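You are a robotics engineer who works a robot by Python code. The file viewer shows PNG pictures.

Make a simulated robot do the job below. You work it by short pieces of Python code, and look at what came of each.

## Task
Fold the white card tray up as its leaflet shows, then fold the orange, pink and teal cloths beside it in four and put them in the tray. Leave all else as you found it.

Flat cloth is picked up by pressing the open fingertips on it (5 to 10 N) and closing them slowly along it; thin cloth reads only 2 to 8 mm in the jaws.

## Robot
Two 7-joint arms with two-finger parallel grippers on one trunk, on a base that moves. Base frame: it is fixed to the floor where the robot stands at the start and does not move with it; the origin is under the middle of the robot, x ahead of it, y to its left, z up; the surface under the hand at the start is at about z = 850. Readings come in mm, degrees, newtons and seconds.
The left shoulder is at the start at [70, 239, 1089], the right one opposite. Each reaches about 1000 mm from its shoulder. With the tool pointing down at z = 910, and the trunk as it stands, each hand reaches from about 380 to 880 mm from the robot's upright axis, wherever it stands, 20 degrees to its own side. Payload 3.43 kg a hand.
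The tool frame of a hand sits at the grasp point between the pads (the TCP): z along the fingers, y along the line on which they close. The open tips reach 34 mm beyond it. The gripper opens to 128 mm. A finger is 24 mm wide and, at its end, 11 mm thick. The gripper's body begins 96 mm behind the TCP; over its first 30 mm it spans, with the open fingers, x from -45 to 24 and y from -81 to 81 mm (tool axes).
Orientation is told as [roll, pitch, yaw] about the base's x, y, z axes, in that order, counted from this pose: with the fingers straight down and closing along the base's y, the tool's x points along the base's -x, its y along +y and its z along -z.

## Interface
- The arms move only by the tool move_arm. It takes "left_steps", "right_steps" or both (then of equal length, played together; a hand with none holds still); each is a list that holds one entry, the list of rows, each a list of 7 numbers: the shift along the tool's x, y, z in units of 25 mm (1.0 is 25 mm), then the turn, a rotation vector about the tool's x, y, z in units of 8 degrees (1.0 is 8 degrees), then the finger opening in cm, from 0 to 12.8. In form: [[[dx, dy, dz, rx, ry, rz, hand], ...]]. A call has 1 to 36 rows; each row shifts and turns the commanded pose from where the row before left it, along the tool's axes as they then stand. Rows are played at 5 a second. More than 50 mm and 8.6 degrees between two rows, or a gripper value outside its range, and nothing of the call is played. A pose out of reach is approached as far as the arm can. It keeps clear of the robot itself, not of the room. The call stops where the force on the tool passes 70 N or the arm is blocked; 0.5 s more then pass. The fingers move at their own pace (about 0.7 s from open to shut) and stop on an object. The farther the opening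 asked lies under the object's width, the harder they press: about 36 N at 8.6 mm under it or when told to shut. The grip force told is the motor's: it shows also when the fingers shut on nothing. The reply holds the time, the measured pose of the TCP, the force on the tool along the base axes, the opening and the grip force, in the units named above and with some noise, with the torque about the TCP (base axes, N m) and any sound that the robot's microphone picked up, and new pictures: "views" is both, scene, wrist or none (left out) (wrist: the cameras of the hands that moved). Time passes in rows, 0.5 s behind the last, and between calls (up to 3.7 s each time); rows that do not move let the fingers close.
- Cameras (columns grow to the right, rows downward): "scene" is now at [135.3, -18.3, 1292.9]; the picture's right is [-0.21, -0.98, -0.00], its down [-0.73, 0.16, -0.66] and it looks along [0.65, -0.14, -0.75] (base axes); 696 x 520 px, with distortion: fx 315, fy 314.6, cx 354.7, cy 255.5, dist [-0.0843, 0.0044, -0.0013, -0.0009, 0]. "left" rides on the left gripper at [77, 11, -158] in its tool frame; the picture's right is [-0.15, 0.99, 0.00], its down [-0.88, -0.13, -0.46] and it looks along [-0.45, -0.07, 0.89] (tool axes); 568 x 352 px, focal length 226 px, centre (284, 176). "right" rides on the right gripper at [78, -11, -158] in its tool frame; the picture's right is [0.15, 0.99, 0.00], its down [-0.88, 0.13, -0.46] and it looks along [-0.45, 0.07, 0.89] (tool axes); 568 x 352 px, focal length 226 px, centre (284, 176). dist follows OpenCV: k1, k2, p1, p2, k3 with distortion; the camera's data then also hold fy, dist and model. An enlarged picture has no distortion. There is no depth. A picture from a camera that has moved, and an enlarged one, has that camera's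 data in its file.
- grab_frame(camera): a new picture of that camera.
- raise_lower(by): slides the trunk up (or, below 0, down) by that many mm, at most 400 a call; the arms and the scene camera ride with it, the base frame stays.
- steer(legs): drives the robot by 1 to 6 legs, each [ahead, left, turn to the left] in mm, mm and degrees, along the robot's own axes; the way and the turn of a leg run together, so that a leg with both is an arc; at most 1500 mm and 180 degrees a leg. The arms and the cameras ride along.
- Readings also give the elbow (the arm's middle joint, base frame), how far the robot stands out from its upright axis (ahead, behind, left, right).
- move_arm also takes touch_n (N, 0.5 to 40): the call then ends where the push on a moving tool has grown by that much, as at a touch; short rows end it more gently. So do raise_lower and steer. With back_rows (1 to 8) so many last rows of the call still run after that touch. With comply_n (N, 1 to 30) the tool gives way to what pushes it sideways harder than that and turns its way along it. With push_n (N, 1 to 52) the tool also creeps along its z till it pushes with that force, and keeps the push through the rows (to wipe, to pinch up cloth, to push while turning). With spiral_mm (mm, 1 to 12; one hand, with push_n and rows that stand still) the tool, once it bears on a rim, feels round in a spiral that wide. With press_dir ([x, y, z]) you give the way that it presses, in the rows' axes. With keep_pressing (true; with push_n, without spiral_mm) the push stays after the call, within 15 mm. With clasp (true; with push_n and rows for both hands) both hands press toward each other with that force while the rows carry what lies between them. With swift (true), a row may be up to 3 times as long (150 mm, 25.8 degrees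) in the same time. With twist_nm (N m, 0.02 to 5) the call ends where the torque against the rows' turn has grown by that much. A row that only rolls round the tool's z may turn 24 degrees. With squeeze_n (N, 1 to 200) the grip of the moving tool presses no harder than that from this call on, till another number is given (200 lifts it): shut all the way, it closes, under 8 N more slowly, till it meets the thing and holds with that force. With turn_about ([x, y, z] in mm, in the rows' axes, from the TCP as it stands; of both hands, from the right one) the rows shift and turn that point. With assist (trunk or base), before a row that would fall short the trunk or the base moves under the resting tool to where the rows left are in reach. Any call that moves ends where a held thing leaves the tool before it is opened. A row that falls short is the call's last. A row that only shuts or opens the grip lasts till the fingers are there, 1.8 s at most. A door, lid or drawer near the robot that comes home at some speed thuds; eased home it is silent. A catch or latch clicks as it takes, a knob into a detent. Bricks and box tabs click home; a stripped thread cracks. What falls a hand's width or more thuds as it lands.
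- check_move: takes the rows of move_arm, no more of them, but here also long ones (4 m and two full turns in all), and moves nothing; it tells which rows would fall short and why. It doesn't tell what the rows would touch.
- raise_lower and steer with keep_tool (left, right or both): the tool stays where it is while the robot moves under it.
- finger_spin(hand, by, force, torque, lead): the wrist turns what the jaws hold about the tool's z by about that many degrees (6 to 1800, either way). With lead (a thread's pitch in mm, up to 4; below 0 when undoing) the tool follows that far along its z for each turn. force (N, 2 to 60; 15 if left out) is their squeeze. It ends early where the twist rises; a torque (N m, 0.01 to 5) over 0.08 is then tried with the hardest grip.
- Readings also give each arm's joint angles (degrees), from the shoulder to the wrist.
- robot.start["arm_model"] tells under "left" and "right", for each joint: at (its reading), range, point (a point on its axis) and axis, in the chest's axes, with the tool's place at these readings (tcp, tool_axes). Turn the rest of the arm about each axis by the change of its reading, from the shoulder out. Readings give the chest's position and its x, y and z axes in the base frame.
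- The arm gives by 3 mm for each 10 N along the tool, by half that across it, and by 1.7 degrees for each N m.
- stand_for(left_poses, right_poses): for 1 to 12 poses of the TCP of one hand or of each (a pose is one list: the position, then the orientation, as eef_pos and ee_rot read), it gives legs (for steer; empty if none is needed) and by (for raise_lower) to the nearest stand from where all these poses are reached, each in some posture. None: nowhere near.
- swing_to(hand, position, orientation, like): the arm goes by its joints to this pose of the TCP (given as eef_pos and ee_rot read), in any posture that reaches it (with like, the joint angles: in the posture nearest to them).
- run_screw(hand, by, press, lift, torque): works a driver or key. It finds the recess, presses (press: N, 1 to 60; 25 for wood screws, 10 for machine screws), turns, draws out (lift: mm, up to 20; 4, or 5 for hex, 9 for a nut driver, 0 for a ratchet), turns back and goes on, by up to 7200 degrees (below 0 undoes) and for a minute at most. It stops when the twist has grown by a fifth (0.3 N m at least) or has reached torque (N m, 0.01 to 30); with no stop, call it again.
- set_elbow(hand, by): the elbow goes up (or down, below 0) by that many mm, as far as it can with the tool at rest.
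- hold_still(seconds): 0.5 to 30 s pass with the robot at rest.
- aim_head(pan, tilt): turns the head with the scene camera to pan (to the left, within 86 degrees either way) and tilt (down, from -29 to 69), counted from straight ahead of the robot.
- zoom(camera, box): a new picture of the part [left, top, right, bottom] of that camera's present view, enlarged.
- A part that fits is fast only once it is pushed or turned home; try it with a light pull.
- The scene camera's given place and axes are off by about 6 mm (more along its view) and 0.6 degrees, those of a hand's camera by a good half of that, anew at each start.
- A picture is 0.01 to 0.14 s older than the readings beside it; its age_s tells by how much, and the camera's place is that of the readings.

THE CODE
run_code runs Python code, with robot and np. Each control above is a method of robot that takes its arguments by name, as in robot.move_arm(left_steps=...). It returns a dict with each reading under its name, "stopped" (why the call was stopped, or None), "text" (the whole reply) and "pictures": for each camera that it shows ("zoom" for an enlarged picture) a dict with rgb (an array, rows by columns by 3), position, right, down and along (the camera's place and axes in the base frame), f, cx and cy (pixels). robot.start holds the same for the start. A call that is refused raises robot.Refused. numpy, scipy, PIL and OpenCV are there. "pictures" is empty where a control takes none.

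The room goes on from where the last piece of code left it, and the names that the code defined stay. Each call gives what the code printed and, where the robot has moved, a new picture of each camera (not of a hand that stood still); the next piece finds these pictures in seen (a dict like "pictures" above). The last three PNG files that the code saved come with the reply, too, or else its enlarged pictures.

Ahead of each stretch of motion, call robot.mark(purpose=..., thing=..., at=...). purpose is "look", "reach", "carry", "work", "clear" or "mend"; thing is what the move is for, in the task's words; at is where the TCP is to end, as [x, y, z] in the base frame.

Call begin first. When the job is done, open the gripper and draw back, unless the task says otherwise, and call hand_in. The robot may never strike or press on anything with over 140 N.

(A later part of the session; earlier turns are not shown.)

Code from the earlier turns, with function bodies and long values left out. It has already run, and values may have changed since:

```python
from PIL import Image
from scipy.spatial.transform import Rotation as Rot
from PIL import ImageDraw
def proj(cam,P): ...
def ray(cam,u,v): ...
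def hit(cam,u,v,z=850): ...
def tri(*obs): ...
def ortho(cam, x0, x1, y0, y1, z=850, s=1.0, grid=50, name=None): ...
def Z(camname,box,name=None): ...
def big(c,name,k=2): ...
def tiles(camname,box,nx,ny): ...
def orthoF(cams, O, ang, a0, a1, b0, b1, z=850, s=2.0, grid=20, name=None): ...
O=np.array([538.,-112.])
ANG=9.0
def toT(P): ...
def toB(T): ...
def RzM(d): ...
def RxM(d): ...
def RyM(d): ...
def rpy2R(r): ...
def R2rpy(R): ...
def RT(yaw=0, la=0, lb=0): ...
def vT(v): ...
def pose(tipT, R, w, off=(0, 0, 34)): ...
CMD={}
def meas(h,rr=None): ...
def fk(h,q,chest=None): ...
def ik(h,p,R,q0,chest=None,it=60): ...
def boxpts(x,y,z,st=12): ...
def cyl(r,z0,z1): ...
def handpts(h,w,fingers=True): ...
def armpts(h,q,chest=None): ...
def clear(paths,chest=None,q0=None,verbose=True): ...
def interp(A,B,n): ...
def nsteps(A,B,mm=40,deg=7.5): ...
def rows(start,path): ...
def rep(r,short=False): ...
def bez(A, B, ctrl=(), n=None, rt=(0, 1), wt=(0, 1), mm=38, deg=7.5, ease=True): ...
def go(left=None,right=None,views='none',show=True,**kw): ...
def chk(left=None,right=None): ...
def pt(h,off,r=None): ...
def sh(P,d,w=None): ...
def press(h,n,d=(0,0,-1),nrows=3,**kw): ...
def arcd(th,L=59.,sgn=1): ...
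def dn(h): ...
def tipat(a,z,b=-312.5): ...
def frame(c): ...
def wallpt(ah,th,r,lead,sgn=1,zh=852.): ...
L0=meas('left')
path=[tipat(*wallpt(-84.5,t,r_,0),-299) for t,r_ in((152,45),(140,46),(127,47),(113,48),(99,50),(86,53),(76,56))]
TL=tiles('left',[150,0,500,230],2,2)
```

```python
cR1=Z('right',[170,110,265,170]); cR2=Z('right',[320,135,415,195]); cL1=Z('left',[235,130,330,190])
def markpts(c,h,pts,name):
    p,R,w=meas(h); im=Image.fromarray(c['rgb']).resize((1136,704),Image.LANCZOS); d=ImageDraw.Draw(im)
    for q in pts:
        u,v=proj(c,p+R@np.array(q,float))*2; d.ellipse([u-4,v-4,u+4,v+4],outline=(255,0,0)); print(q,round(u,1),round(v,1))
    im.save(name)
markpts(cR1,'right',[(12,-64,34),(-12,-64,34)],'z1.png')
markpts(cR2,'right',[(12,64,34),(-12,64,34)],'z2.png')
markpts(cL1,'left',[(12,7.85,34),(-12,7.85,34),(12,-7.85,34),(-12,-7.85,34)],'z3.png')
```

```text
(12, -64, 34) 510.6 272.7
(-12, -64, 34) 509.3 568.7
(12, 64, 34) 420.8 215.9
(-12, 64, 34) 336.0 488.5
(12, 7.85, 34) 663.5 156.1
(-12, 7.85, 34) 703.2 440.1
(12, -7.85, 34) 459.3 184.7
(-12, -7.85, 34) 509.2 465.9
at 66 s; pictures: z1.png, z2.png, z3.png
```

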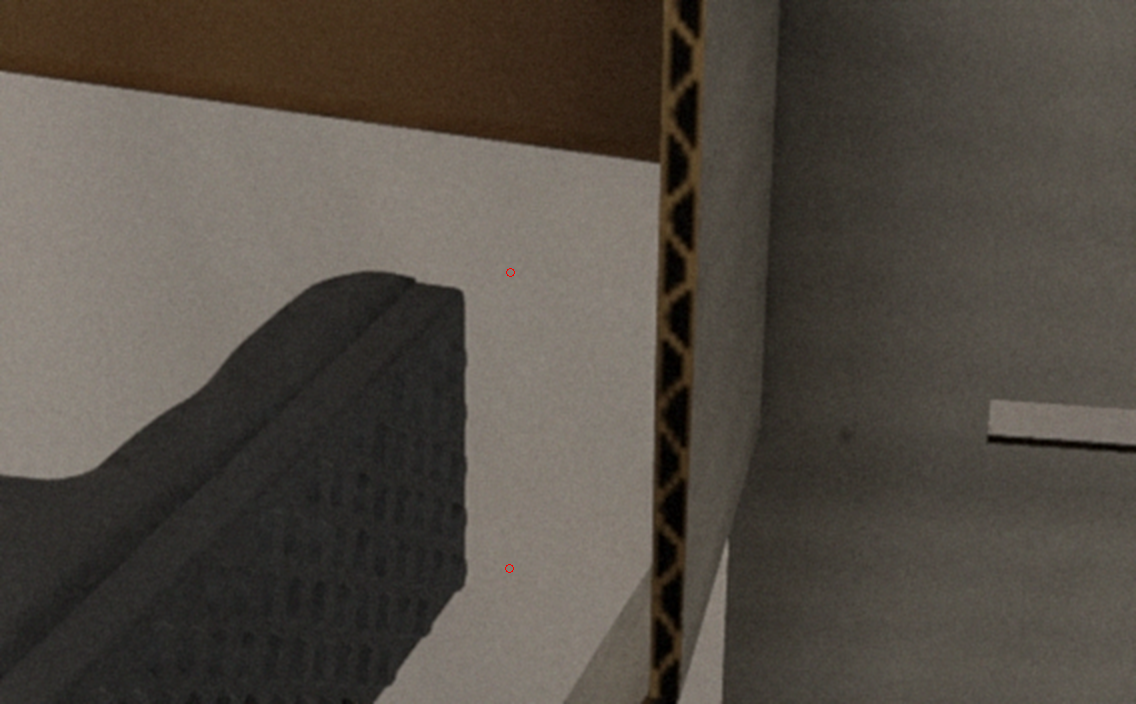

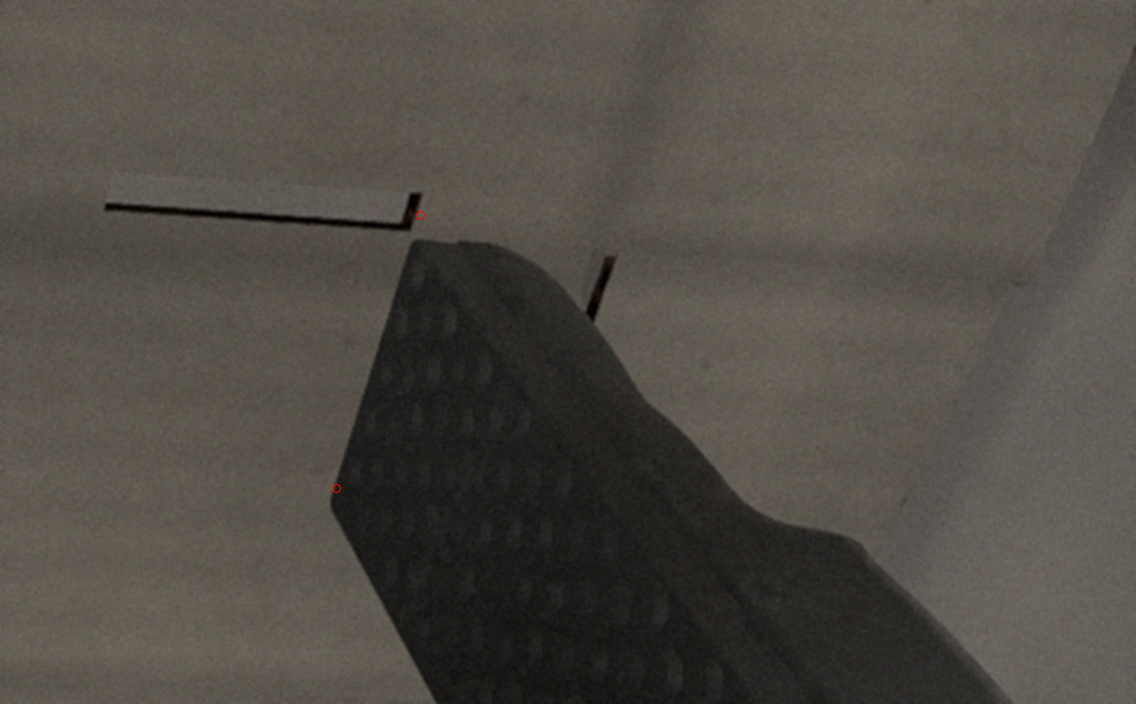

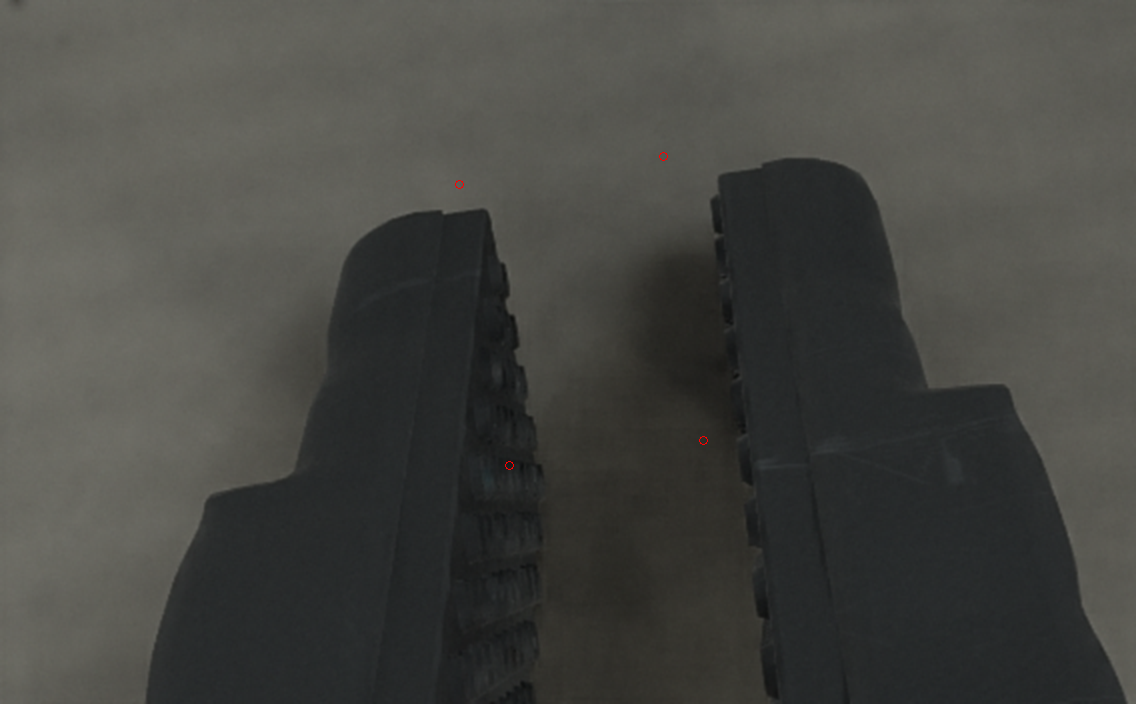

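```python
CORR={'right':(-26/2700,20/2700),'left':(41/2700,20/2700)}
def fix(c,name):
    c=dict(c)
    if name in CORR:
        ex,ey=CORR[name]; r_,d_,a_=c['right'],c['down'],c['along']
        c['position']=c['position']-0.5*205*(ex*r_+ey*d_)
        Q=Rot.from_rotvec(np.cross(a_,-0.5*(ex*r_+ey*d_))).as_matrix()
        c['right'],c['down'],c['along']=Q@r_,Q@d_,Q@a_
    elif name=='scene' and 'SC' in globals():
        B=np.stack([c['right'],c['down'],c['along']],1); B2=B@Rot.from_rotvec(SC[:3]).as_matrix()
        c['position']=c['position']+B@SC[3:]; c['right'],c['down'],c['along']=B2.T
    return c
def Z(camname,box,name=None):
    r=robot.zoom(camera=camname,box=[int(b) for b in box]); c=fix(r['pictures']['zoom'],camname)
    if name: Image.fromarray(c['rgb']).save(name)
    return c
def frame(c): return fix(robot.grab_frame(camera=c)['pictures'][c],c)
markpts(Z('left',[235,130,330,190]),'left',[(12,9,34),(12,-9,34)],'/tmp/x.png')
zs=Z('scene',[330,160,520,290])
for nm,uv,z in(('L corner',(550,688),910),('L ear',(420,850),904),('R corner',(1082,468),910),('R ear tip',(1283,503),892)):
    print(nm,toT(hit(zs,uv[0]/2,uv[1]/2,z)))
TL=tiles('left',[50,0,568,240],3,2)
orthoF(TL,O,ANG,-220,190,-340,-100,z=852,s=2.5,grid=10,name='o1.png')
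TR=tiles('right',[100,0,500,240],3,2)
orthoF(TR,O,ANG,-220,190,-460,-160,z=852,s=2.5,grid=10,name='o2.png')
```

```text
(12, 9, 34) 719.2 173.9
(12, -9, 34) 485.1 206.9
L corner [ -83.2 -101.8  910. ]
L ear [-122.7  -34.2  904. ]
R corner [ -68.6 -330.1  910. ]
R ear tip [-101.6 -406.1  892. ]
at 66 s; pictures: x.png, o1.png, o2.png
```

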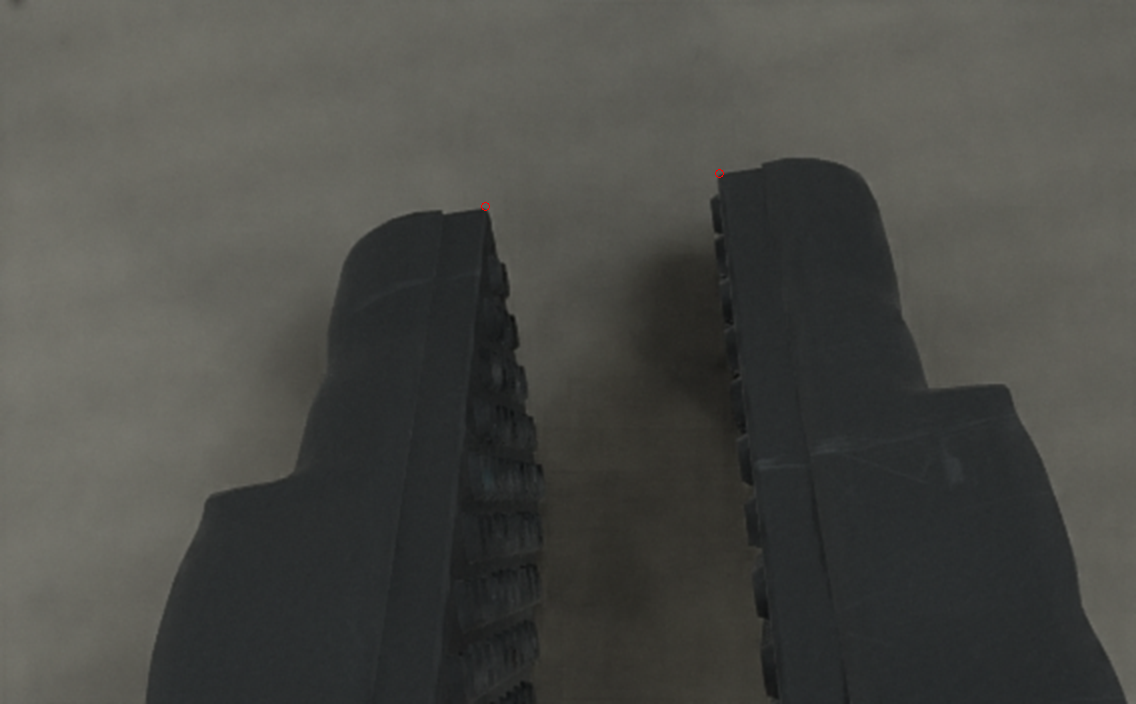

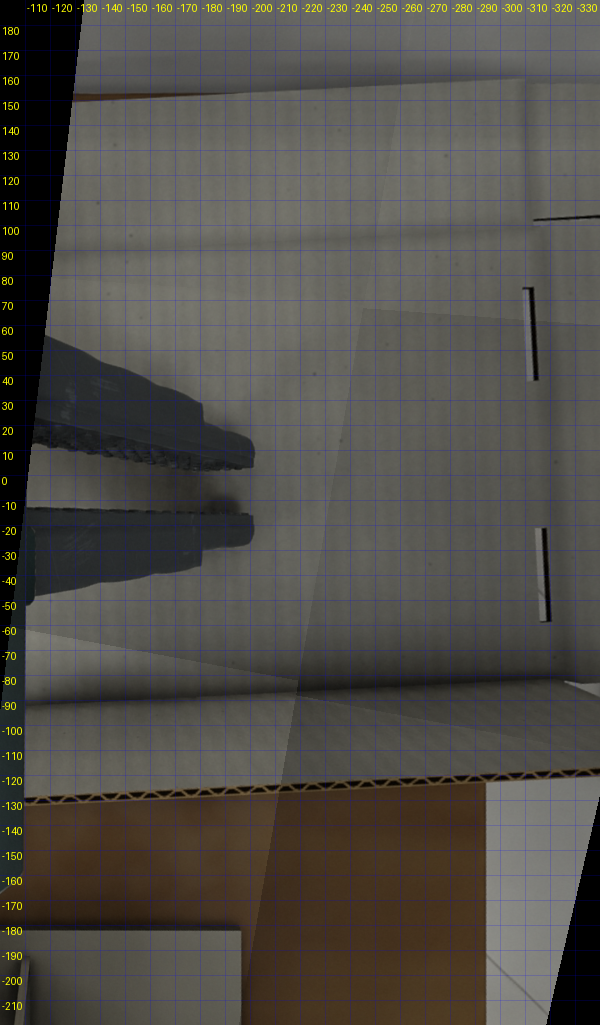

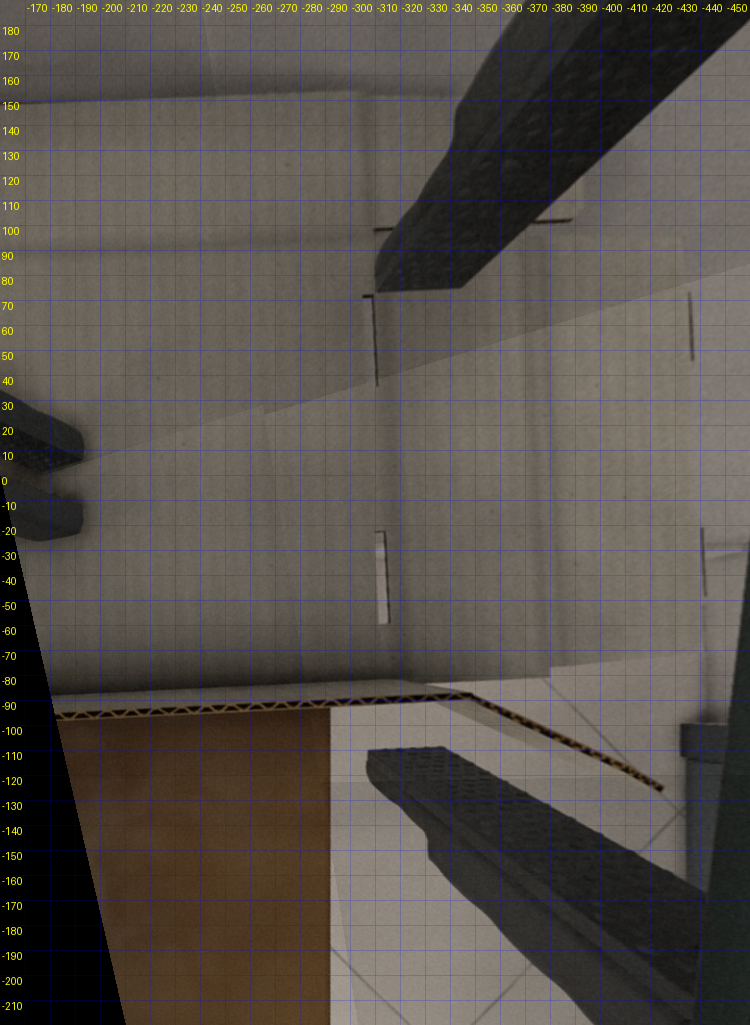

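```python
WALL=158
Rf=RT(-87.5,4,0)
Pf=pose([118,-310,920],Rf,128,(0,64,34))
pr=bez(CMD['right'],Pf,[(-50,-300,975),(20,-305,972)],n=8)
clear({'right':pr})
robot.mark(purpose='reach',thing='white card tray: far side wall rim',at=Pf[0].tolist())
r=go(right=pr,show=False)
L0=meas('left'); CMD['left']=(L0[0],L0[1],14.); L0=CMD['left']; Lend=sh(L0,[-39,-10,0])
robot.mark(purpose='carry',thing='white card tray: draw it away from the room wall',at=Lend[0].tolist())
r=go(left=[L0]*4+interp(L0,Lend,8),push_n=8,press_dir=dn('left'),touch_n=25)
TR=tiles('right',[100,0,568,240],3,2)
orthoF(TR,O,ANG,-220,190,-460,-160,z=852,s=2.5,grid=10,name='o2.png')
```

```text
{'left ik': (0, 0), 'left hand-leaf': (111, 0), 'left arm-leaf': (84, 0), 'left wall': (83, 0), 'left table': (2, 0), 'right ik': (0, 7), 'right hand-leaf': (91, 0), 'right arm-leaf': (126, 0), 'right wall': (10, 7), 'right table': (61, 0), 'hands': (43, 0)}
right q [  74.6   46.2 -100.8   72.7  -92.6   69.9  -73.7] elbow T [-227.3 -383.4 1332.4]
t 70.7 stopped: None
  left tipT [ -43.8 -194.9  859.7] rpy [-0.4 35.9 98.3] w 13.5 gf 0.0 F_T [2.9 1.6 6.9] M_T [-0.08, -0.02, 0.07] cmd-meas [0. 0. 0.]
  right tipT [  52.7 -314.4  924.6] rpy [ -3.5   0.  -78.5] w 128.0 gf 0.2 F_T [-0.1  0.8  0. ] M_T [-0.16, 0.02, 0.02] cmd-meas [ 1.8  1.6 -0.1]
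  > left joints allow a turn about the tool's z of: [220.0, -150.0]
  > stops so far: 1, the hardest at 85 N
at 71 s; pictures: scene, right, left, o2.png
```

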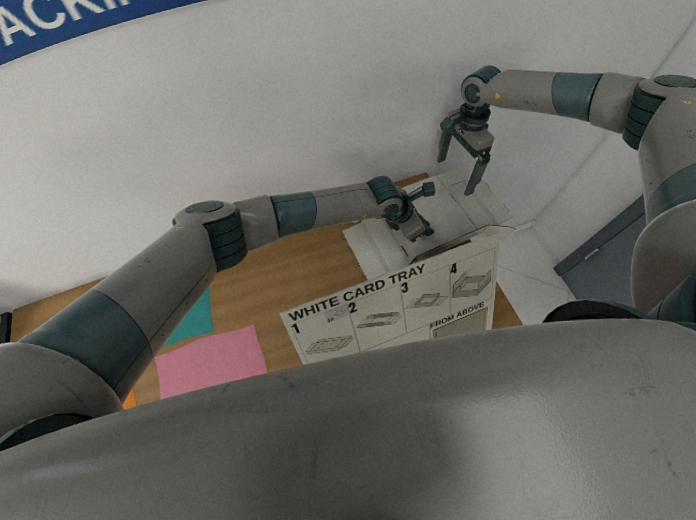

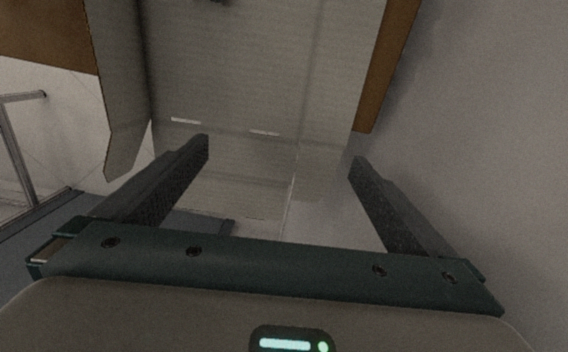

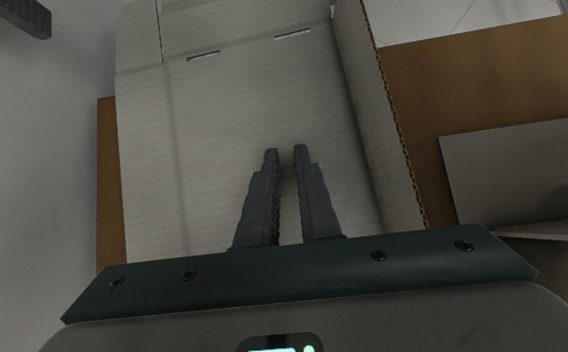

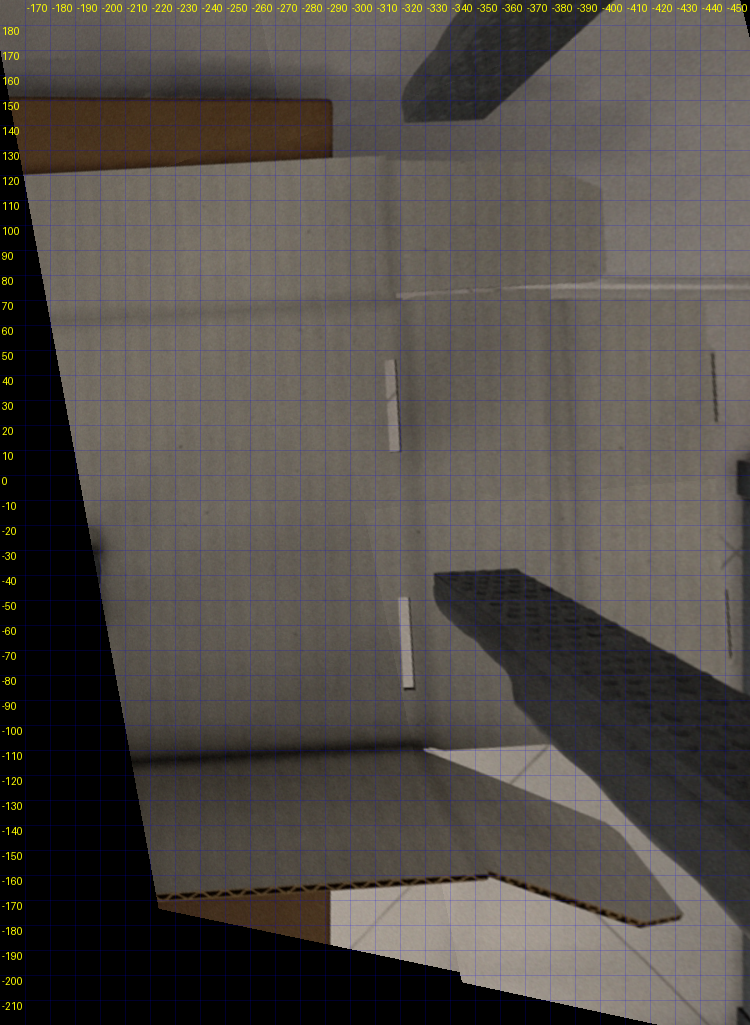

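```python
L0=CMD['left']; Lend=sh(L0,[-11,0,0])
robot.mark(purpose='carry',thing='white card tray: draw it away from the room wall',at=Lend[0].tolist())
r=go(left=interp(L0,Lend,3),push_n=9,press_dir=dn('left'),touch_n=25,keep_pressing=True,show=False)
robot.mark(purpose='work',thing='white card tray: hold the base down',at=Lend[0].tolist())
r=press('left',33,nrows=4)
TR=tiles('right',[100,0,568,240],3,2)
orthoF(TR,O,ANG,-220,190,-460,-160,z=852,s=2.5,grid=10,name='o2.png')
```

```text
t 72.7 stopped: None
  left tipT [ -53.9 -195.4  859.3] rpy [-0.6 36.7 98.1] w 13.5 gf 0.1 F_T [ 4.1  7.3 33.5] M_T [-0.13, 0.12, 0.03] cmd-meas [0. 0. 0.]
  right tipT [  52.2 -312.9  925.2] rpy [ -3.4   0.  -78.4] w 128.0 gf 0.1 F_T [0.2 0.5 0.1] M_T [-0.09, 0.05, -0.02] cmd-meas [ 2.4  0.  -0.7]
  > left joints allow a turn about the tool's z of: [230.0, -130.0]
  > stops so far: 1, the hardest at 85 N
at 73 s; pictures: scene, left, o2.png
```

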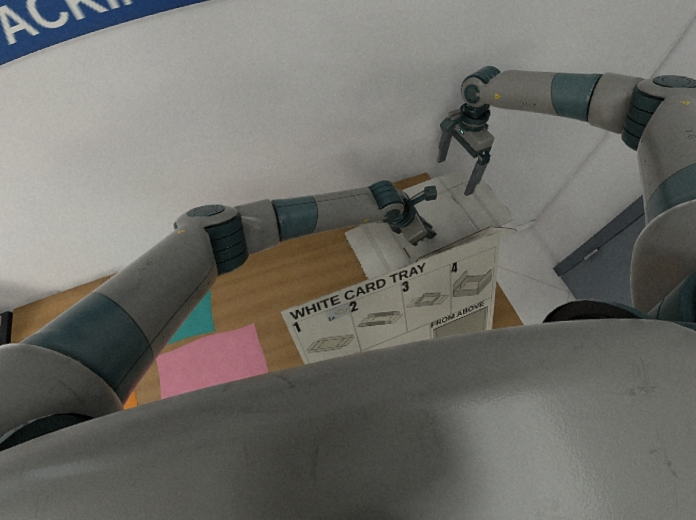

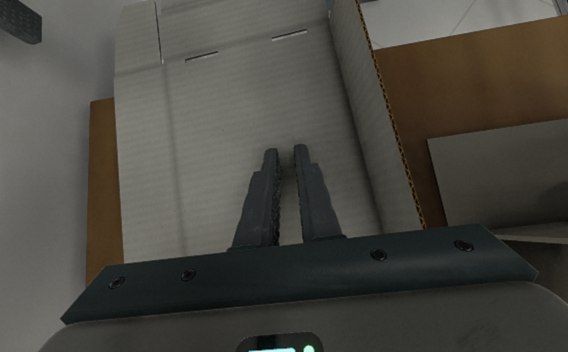

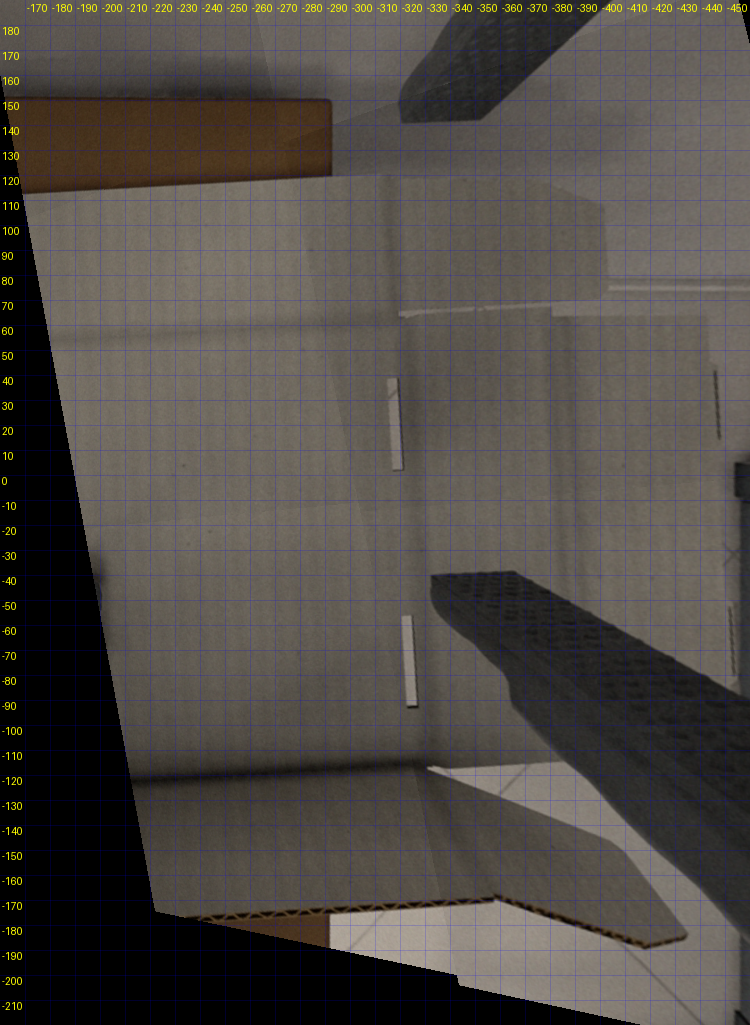

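```python
def far(a,z,la,b=-309): return pose([a,b,z],RT(-87,la,0),128,(0,64,34))
pr=interp(CMD['right'],far(127,875,5),3)+[far(126.5,858,5),far(126,846,5),far(124,844,5),far(120,844,5),far(116.5,844,5)]
clear({'right':pr})
robot.mark(purpose='reach',thing='white card tray: far side wall rim',at=pr[-1][0].tolist())
r=go(right=pr); print(pt('right',(0,64,34)),pt('right',(0,-64,34)))
big(Z('right',[290,110,450,210]),'z3.png')
```

```text
{'left ik': (0, 0), 'left hand-leaf': (66, 0), 'left arm-leaf': (72, 0), 'left wall': (131, 0), 'left table': (2, 0), 'right ik': (0, 7), 'right hand-leaf': (181, 7), 'right arm-leaf': (147, 5), 'right wall': (-2, 2), 'right table': (-7, 7), 'hands': (75, 7)}
right q [  68.4   41.5 -101.7   63.2  -92.    64.5  -78.4] elbow T [-211.5 -357.4 1290.3]
t 74.6 stopped: None
  left tipT [ -54.  -195.5  859.3] rpy [-0.4 36.7 98.2] w 13.5 gf 0.1 F_T [ 2.8  7.2 34.2] M_T [-0.13, 0.15, -0.06] cmd-meas [0.  0.1 0. ]
  right tipT [  55.2 -312.9  850.6] rpy [ -4.1  -0.1 -78. ] w 128.0 gf 0.0 F_T [ 6.6 -0.1 -0.8] M_T [-0.15, -0.17, -0.08] cmd-meas [-1.8  0.4 -1.1]
  > right joints allow a turn about the tool's z of: [250.0, -90.0]
  > stops so far: 1, the hardest at 85 N
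[ 118.9 -309.6  846. ] [  -8.6 -316.3  855.2]
at 75 s; pictures: scene, right, z3.png
```

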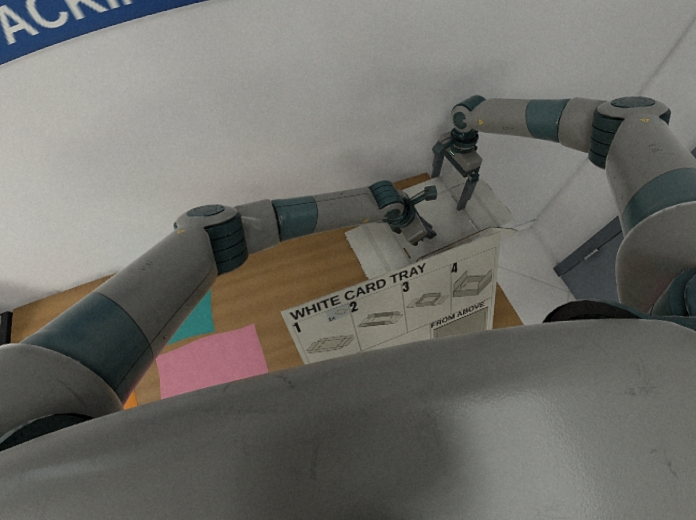

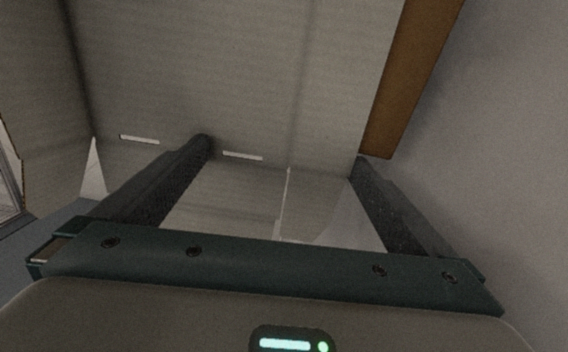

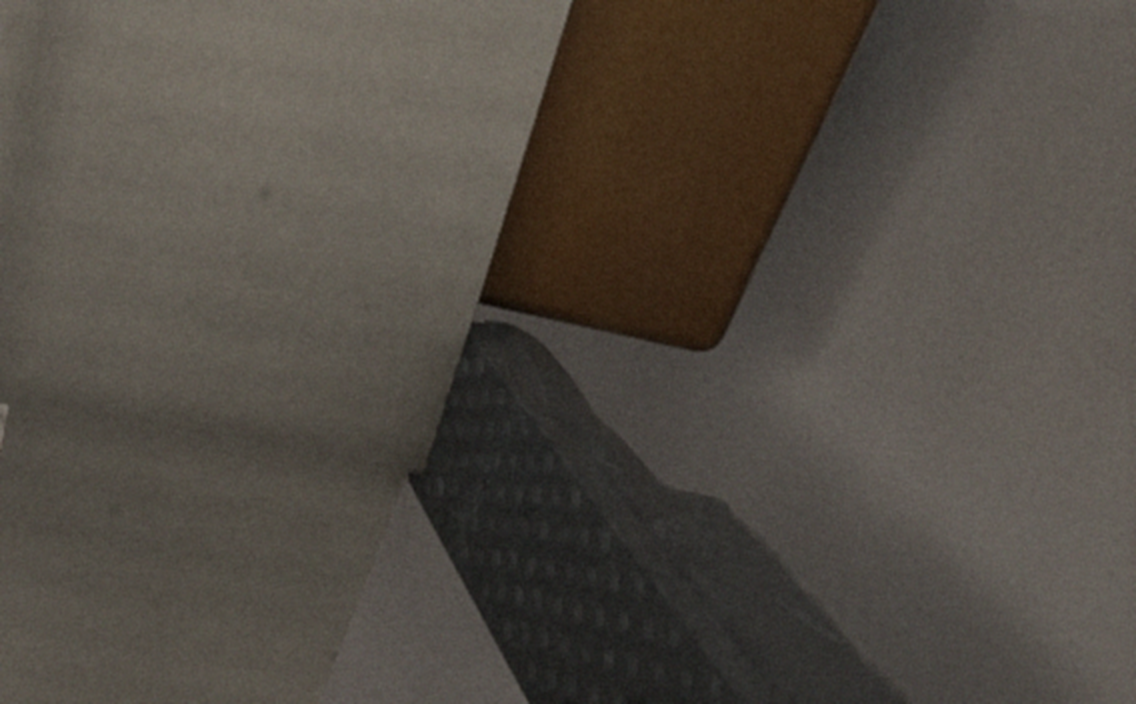

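```python
path=[]
for t,f,la in ((0.5,2,5),(4,3,5),(9,3.5,5),(15,4,5),(22,4,5.5),(29,4,6.5),(36,4,8),(43,3.5,10)):
    d=arcd(t,sgn=-1); path.append(far(116.5+d[0]-f,844+d[2],la))
clear({'right':path})
robot.mark(purpose='work',thing='white card tray: fold the far side wall up',at=path[-1][0].tolist())
r=go(right=path); print(pt('right',(0,64,34)),pt('right',(0,-64,34)))
TL=tiles('left',[50,0,450,240],2,2)
orthoF(TL,O,ANG,-160,140,-340,-140,z=852,s=3,grid=10,name='o1.png')
big(Z('right',[290,110,450,210]),'z3.png')
```

```text
{'left ik': (0, 0), 'left hand-leaf': (66, 0), 'left arm-leaf': (73, 0), 'left wall': (131, 0), 'left table': (2, 0), 'right ik': (0, 7), 'right hand-leaf': (172, 7), 'right arm-leaf': (148, 0), 'right wall': (10, 0), 'right table': (-6, 0), 'hands': (67, 5)}
right q [  72.3   43.8 -101.6   68.   -90.3   72.7  -76.8] elbow T [-214.5 -370.5 1314.9]
t 76.7 stopped: None
  left tipT [ -56.5 -197.1  859.4] rpy [-0.2 36.9 97.9] w 13.5 gf 0.0 F_T [ 1.1  5.4 33.1] M_T [-0.26, 0.21, -0.21] cmd-meas [2.3 1.6 0. ]
  right tipT [  34.8 -314.6  896.5] rpy [ -8.9   0.2 -78.8] w 128.0 gf 0.3 F_T [ 7.  -2.1 -1.1] M_T [-0.25, -0.19, -0.2] cmd-meas [ 0.   2.2 -1.3]
  > right joints allow a turn about the tool's z of: [240.0, -90.0]
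  > stops so far: 1, the hardest at 85 N
[  98.  -312.2  886.6] [ -28.4 -317.1  906.4]
at 77 s; pictures: scene, right, o1.png, z3.png
```

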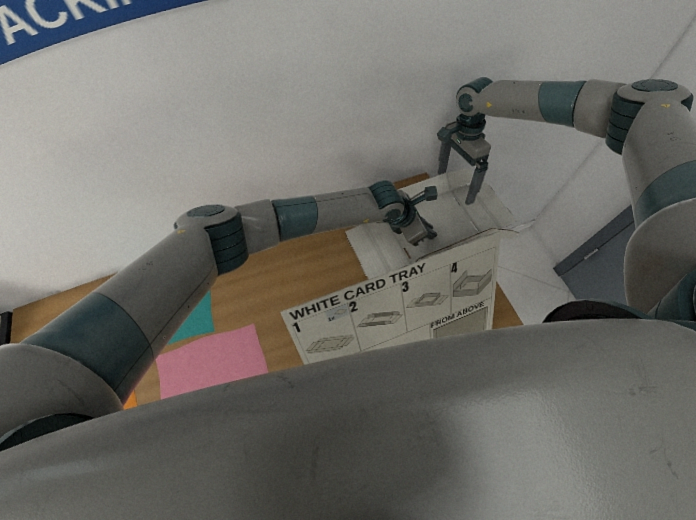

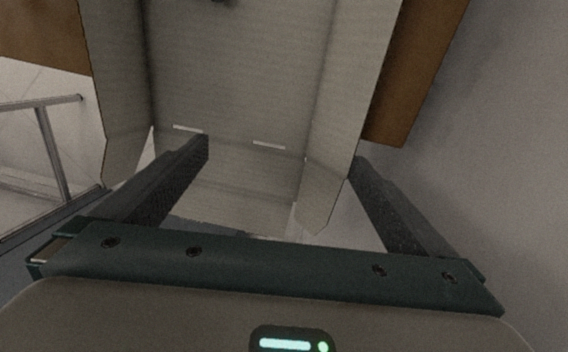

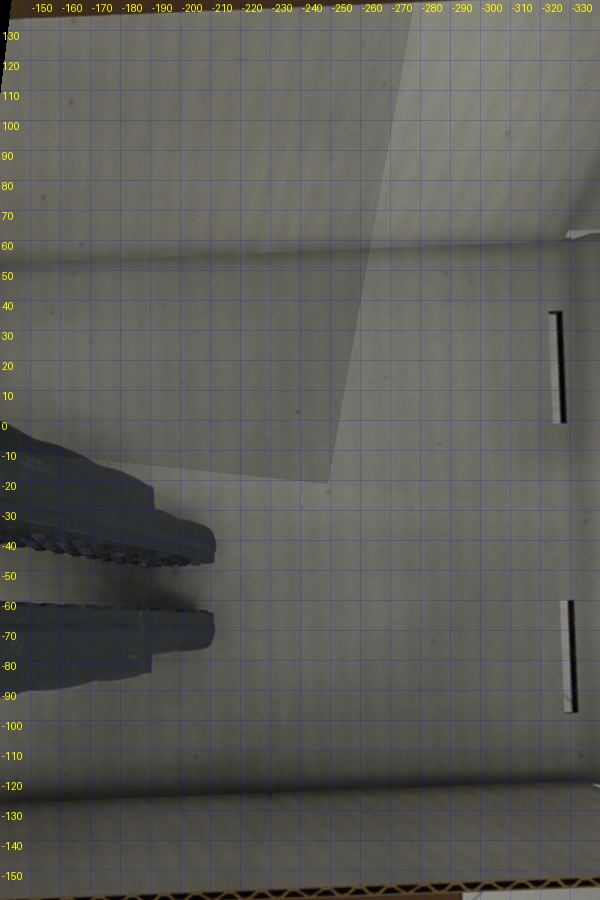

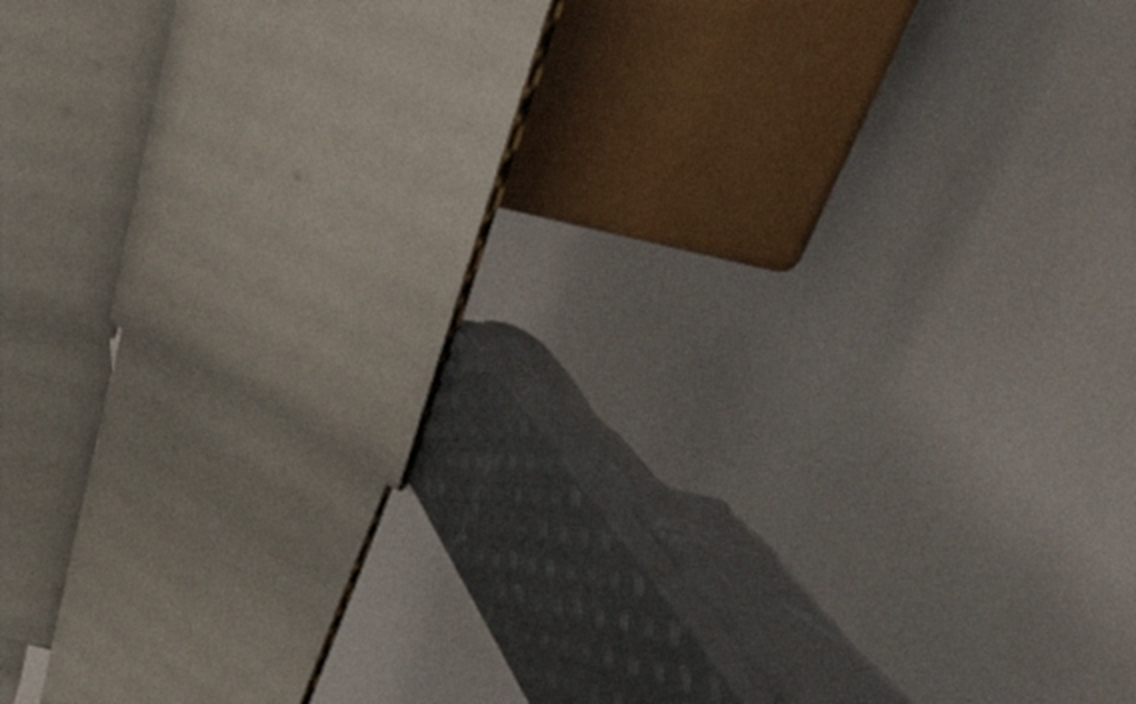

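```python
path=[]
for t,r_,l,la,b in ((50,50,3,11,-309),(60,48,3,12.5,-307),(72,46,3,14,-304),(85,45,3,15.5,-301),(98,45,3,17,-299),(110,45,4,18.5,-297),(121,45,4,20,-296),(130,45,5,20,-296),(136,45,5,20,-296),(138,45,5,20,-296)):
    a,z=wallpt(57.5,t,r_,l,sgn=-1); path.append(far(a,z,la,b))
clear({'right':path})
robot.mark(purpose='work',thing='white card tray: over-fold the far side wall so that it stands',at=path[-1][0].tolist())
r=go(right=path); print(pt('right',(0,64,34)),pt('right',(0,-64,34)))
TL=tiles('left',[50,0,450,240],2,2)
orthoF(TL,O,ANG,-160,140,-340,-140,z=890,s=3,grid=10,name='o1.png')
big(Z('scene',[330,160,520,290]),'z2.png',2)
```

```text
{'left ik': (0, 0), 'left hand-leaf': (66, 0), 'left arm-leaf': (73, 0), 'left wall': (131, 0), 'left table': (2, 0), 'right ik': (0, 9), 'right hand-leaf': (125, 9), 'right arm-leaf': (167, 9), 'right wall': (19, 1), 'right table': (26, 9), 'hands': (37, 9)}
right q [  73.5   46.2 -105.6   75.3  -87.    79.4  -72.7] elbow T [-227.2 -383.5 1322.8]
t 79.0 stopped: None
  left tipT [ -56.7 -197.2  859.4] rpy [-0.2 36.9 97.9] w 13.5 gf 0.0 F_T [ 1.3  4.4 31.5] M_T [-0.38, 0.17, -0.17] cmd-meas [2.5 1.6 0. ]
  right tipT [ -37.2 -300.5  905.1] rpy [-18.6   0.7 -78.3] w 128.0 gf 0.0 F_T [3.1 1.3 5.8] M_T [-0.22, -0.23, 0.05] cmd-meas [ 0.3  1.  -3.2]
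  > right joints allow a turn about the tool's z of: [240.0, -100.0]
  > stops so far: 1, the hardest at 85 N
[  23.4 -297.4  884.7] [ -97.7 -303.6  925.5]
at 79 s; pictures: scene, right, o1.png, z2.png
```

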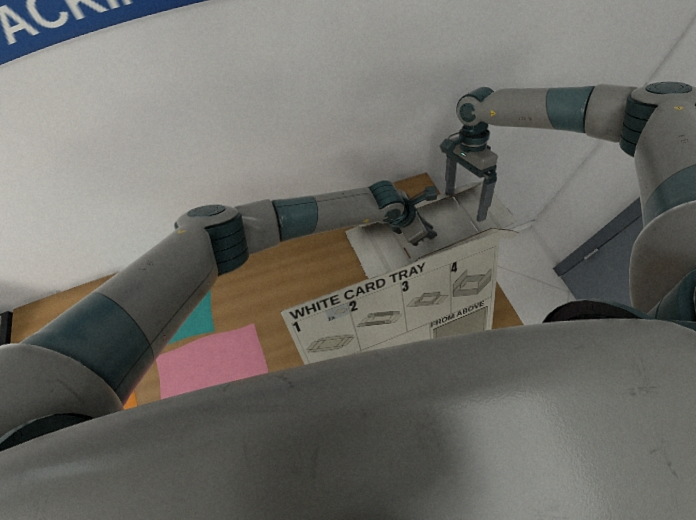

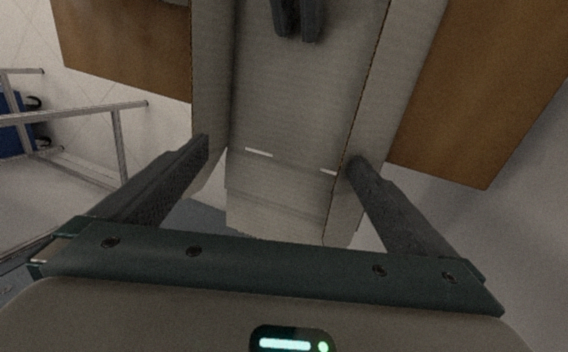

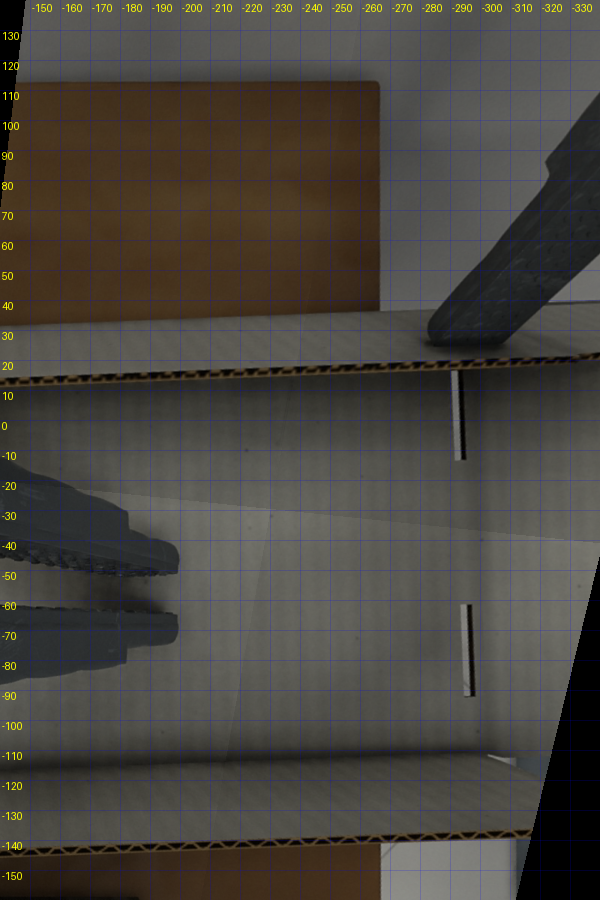

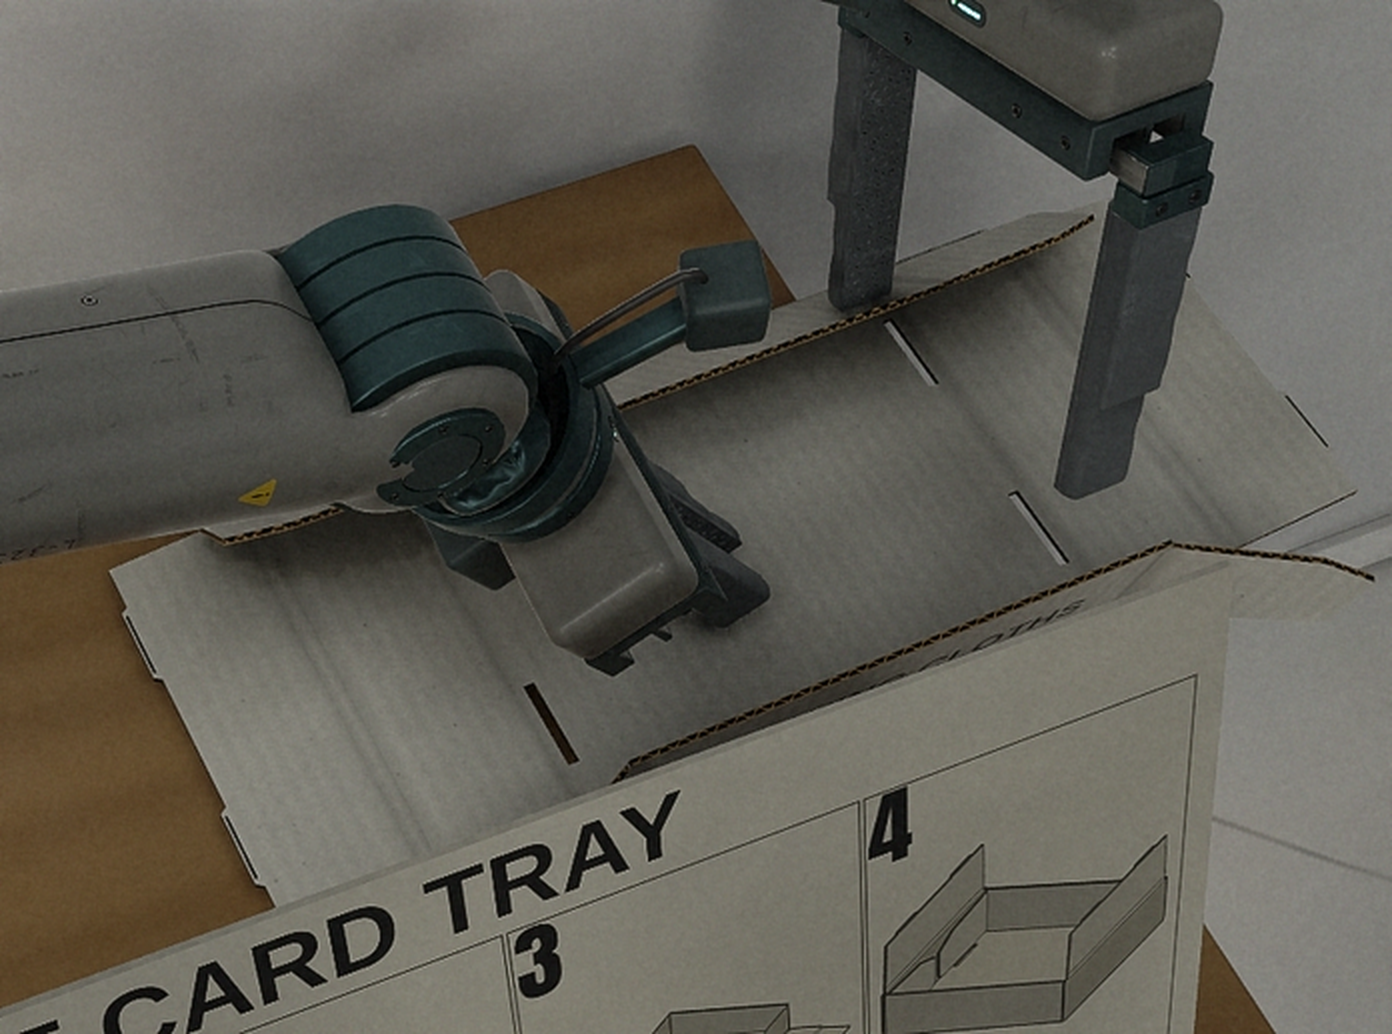

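```python
path=[far(*wallpt(57.5,t,45,5.5,sgn=-1),20,-296) for t in(141.5,145)]
r=go(right=path); print(pt('right',(0,64,34)))
TL=tiles('left',[50,0,450,240],2,2)
orthoF(TL,O,ANG,-60,80,-340,-140,z=888,s=3,grid=10,name='o1.png')
big(Z('scene',[330,160,520,290]),'z2.png',2)
```

```text
t 79.9 stopped: None
  left tipT [ -56.7 -197.2  859.3] rpy [-0.3 36.9 97.9] w 13.5 gf 0.1 F_T [ 1.4  4.5 31.9] M_T [-0.29, 0.17, -0.16] cmd-meas [2.5 1.6 0.1]
  right tipT [ -39.6 -300.3  902. ] rpy [-18.1   0.7 -78.5] w 128.0 gf 0.0 F_T [ 4.  -0.8 10.3] M_T [-0.32, -0.52, -0.06] cmd-meas [-0.5  0.9 -5.1]
  > right joints allow a turn about the tool's z of: [240.0, -100.0]
  > stops so far: 1, the hardest at 85 N
[  21.2 -297.4  882.1]
at 81 s; pictures: scene, right, o1.png, z2.png
```

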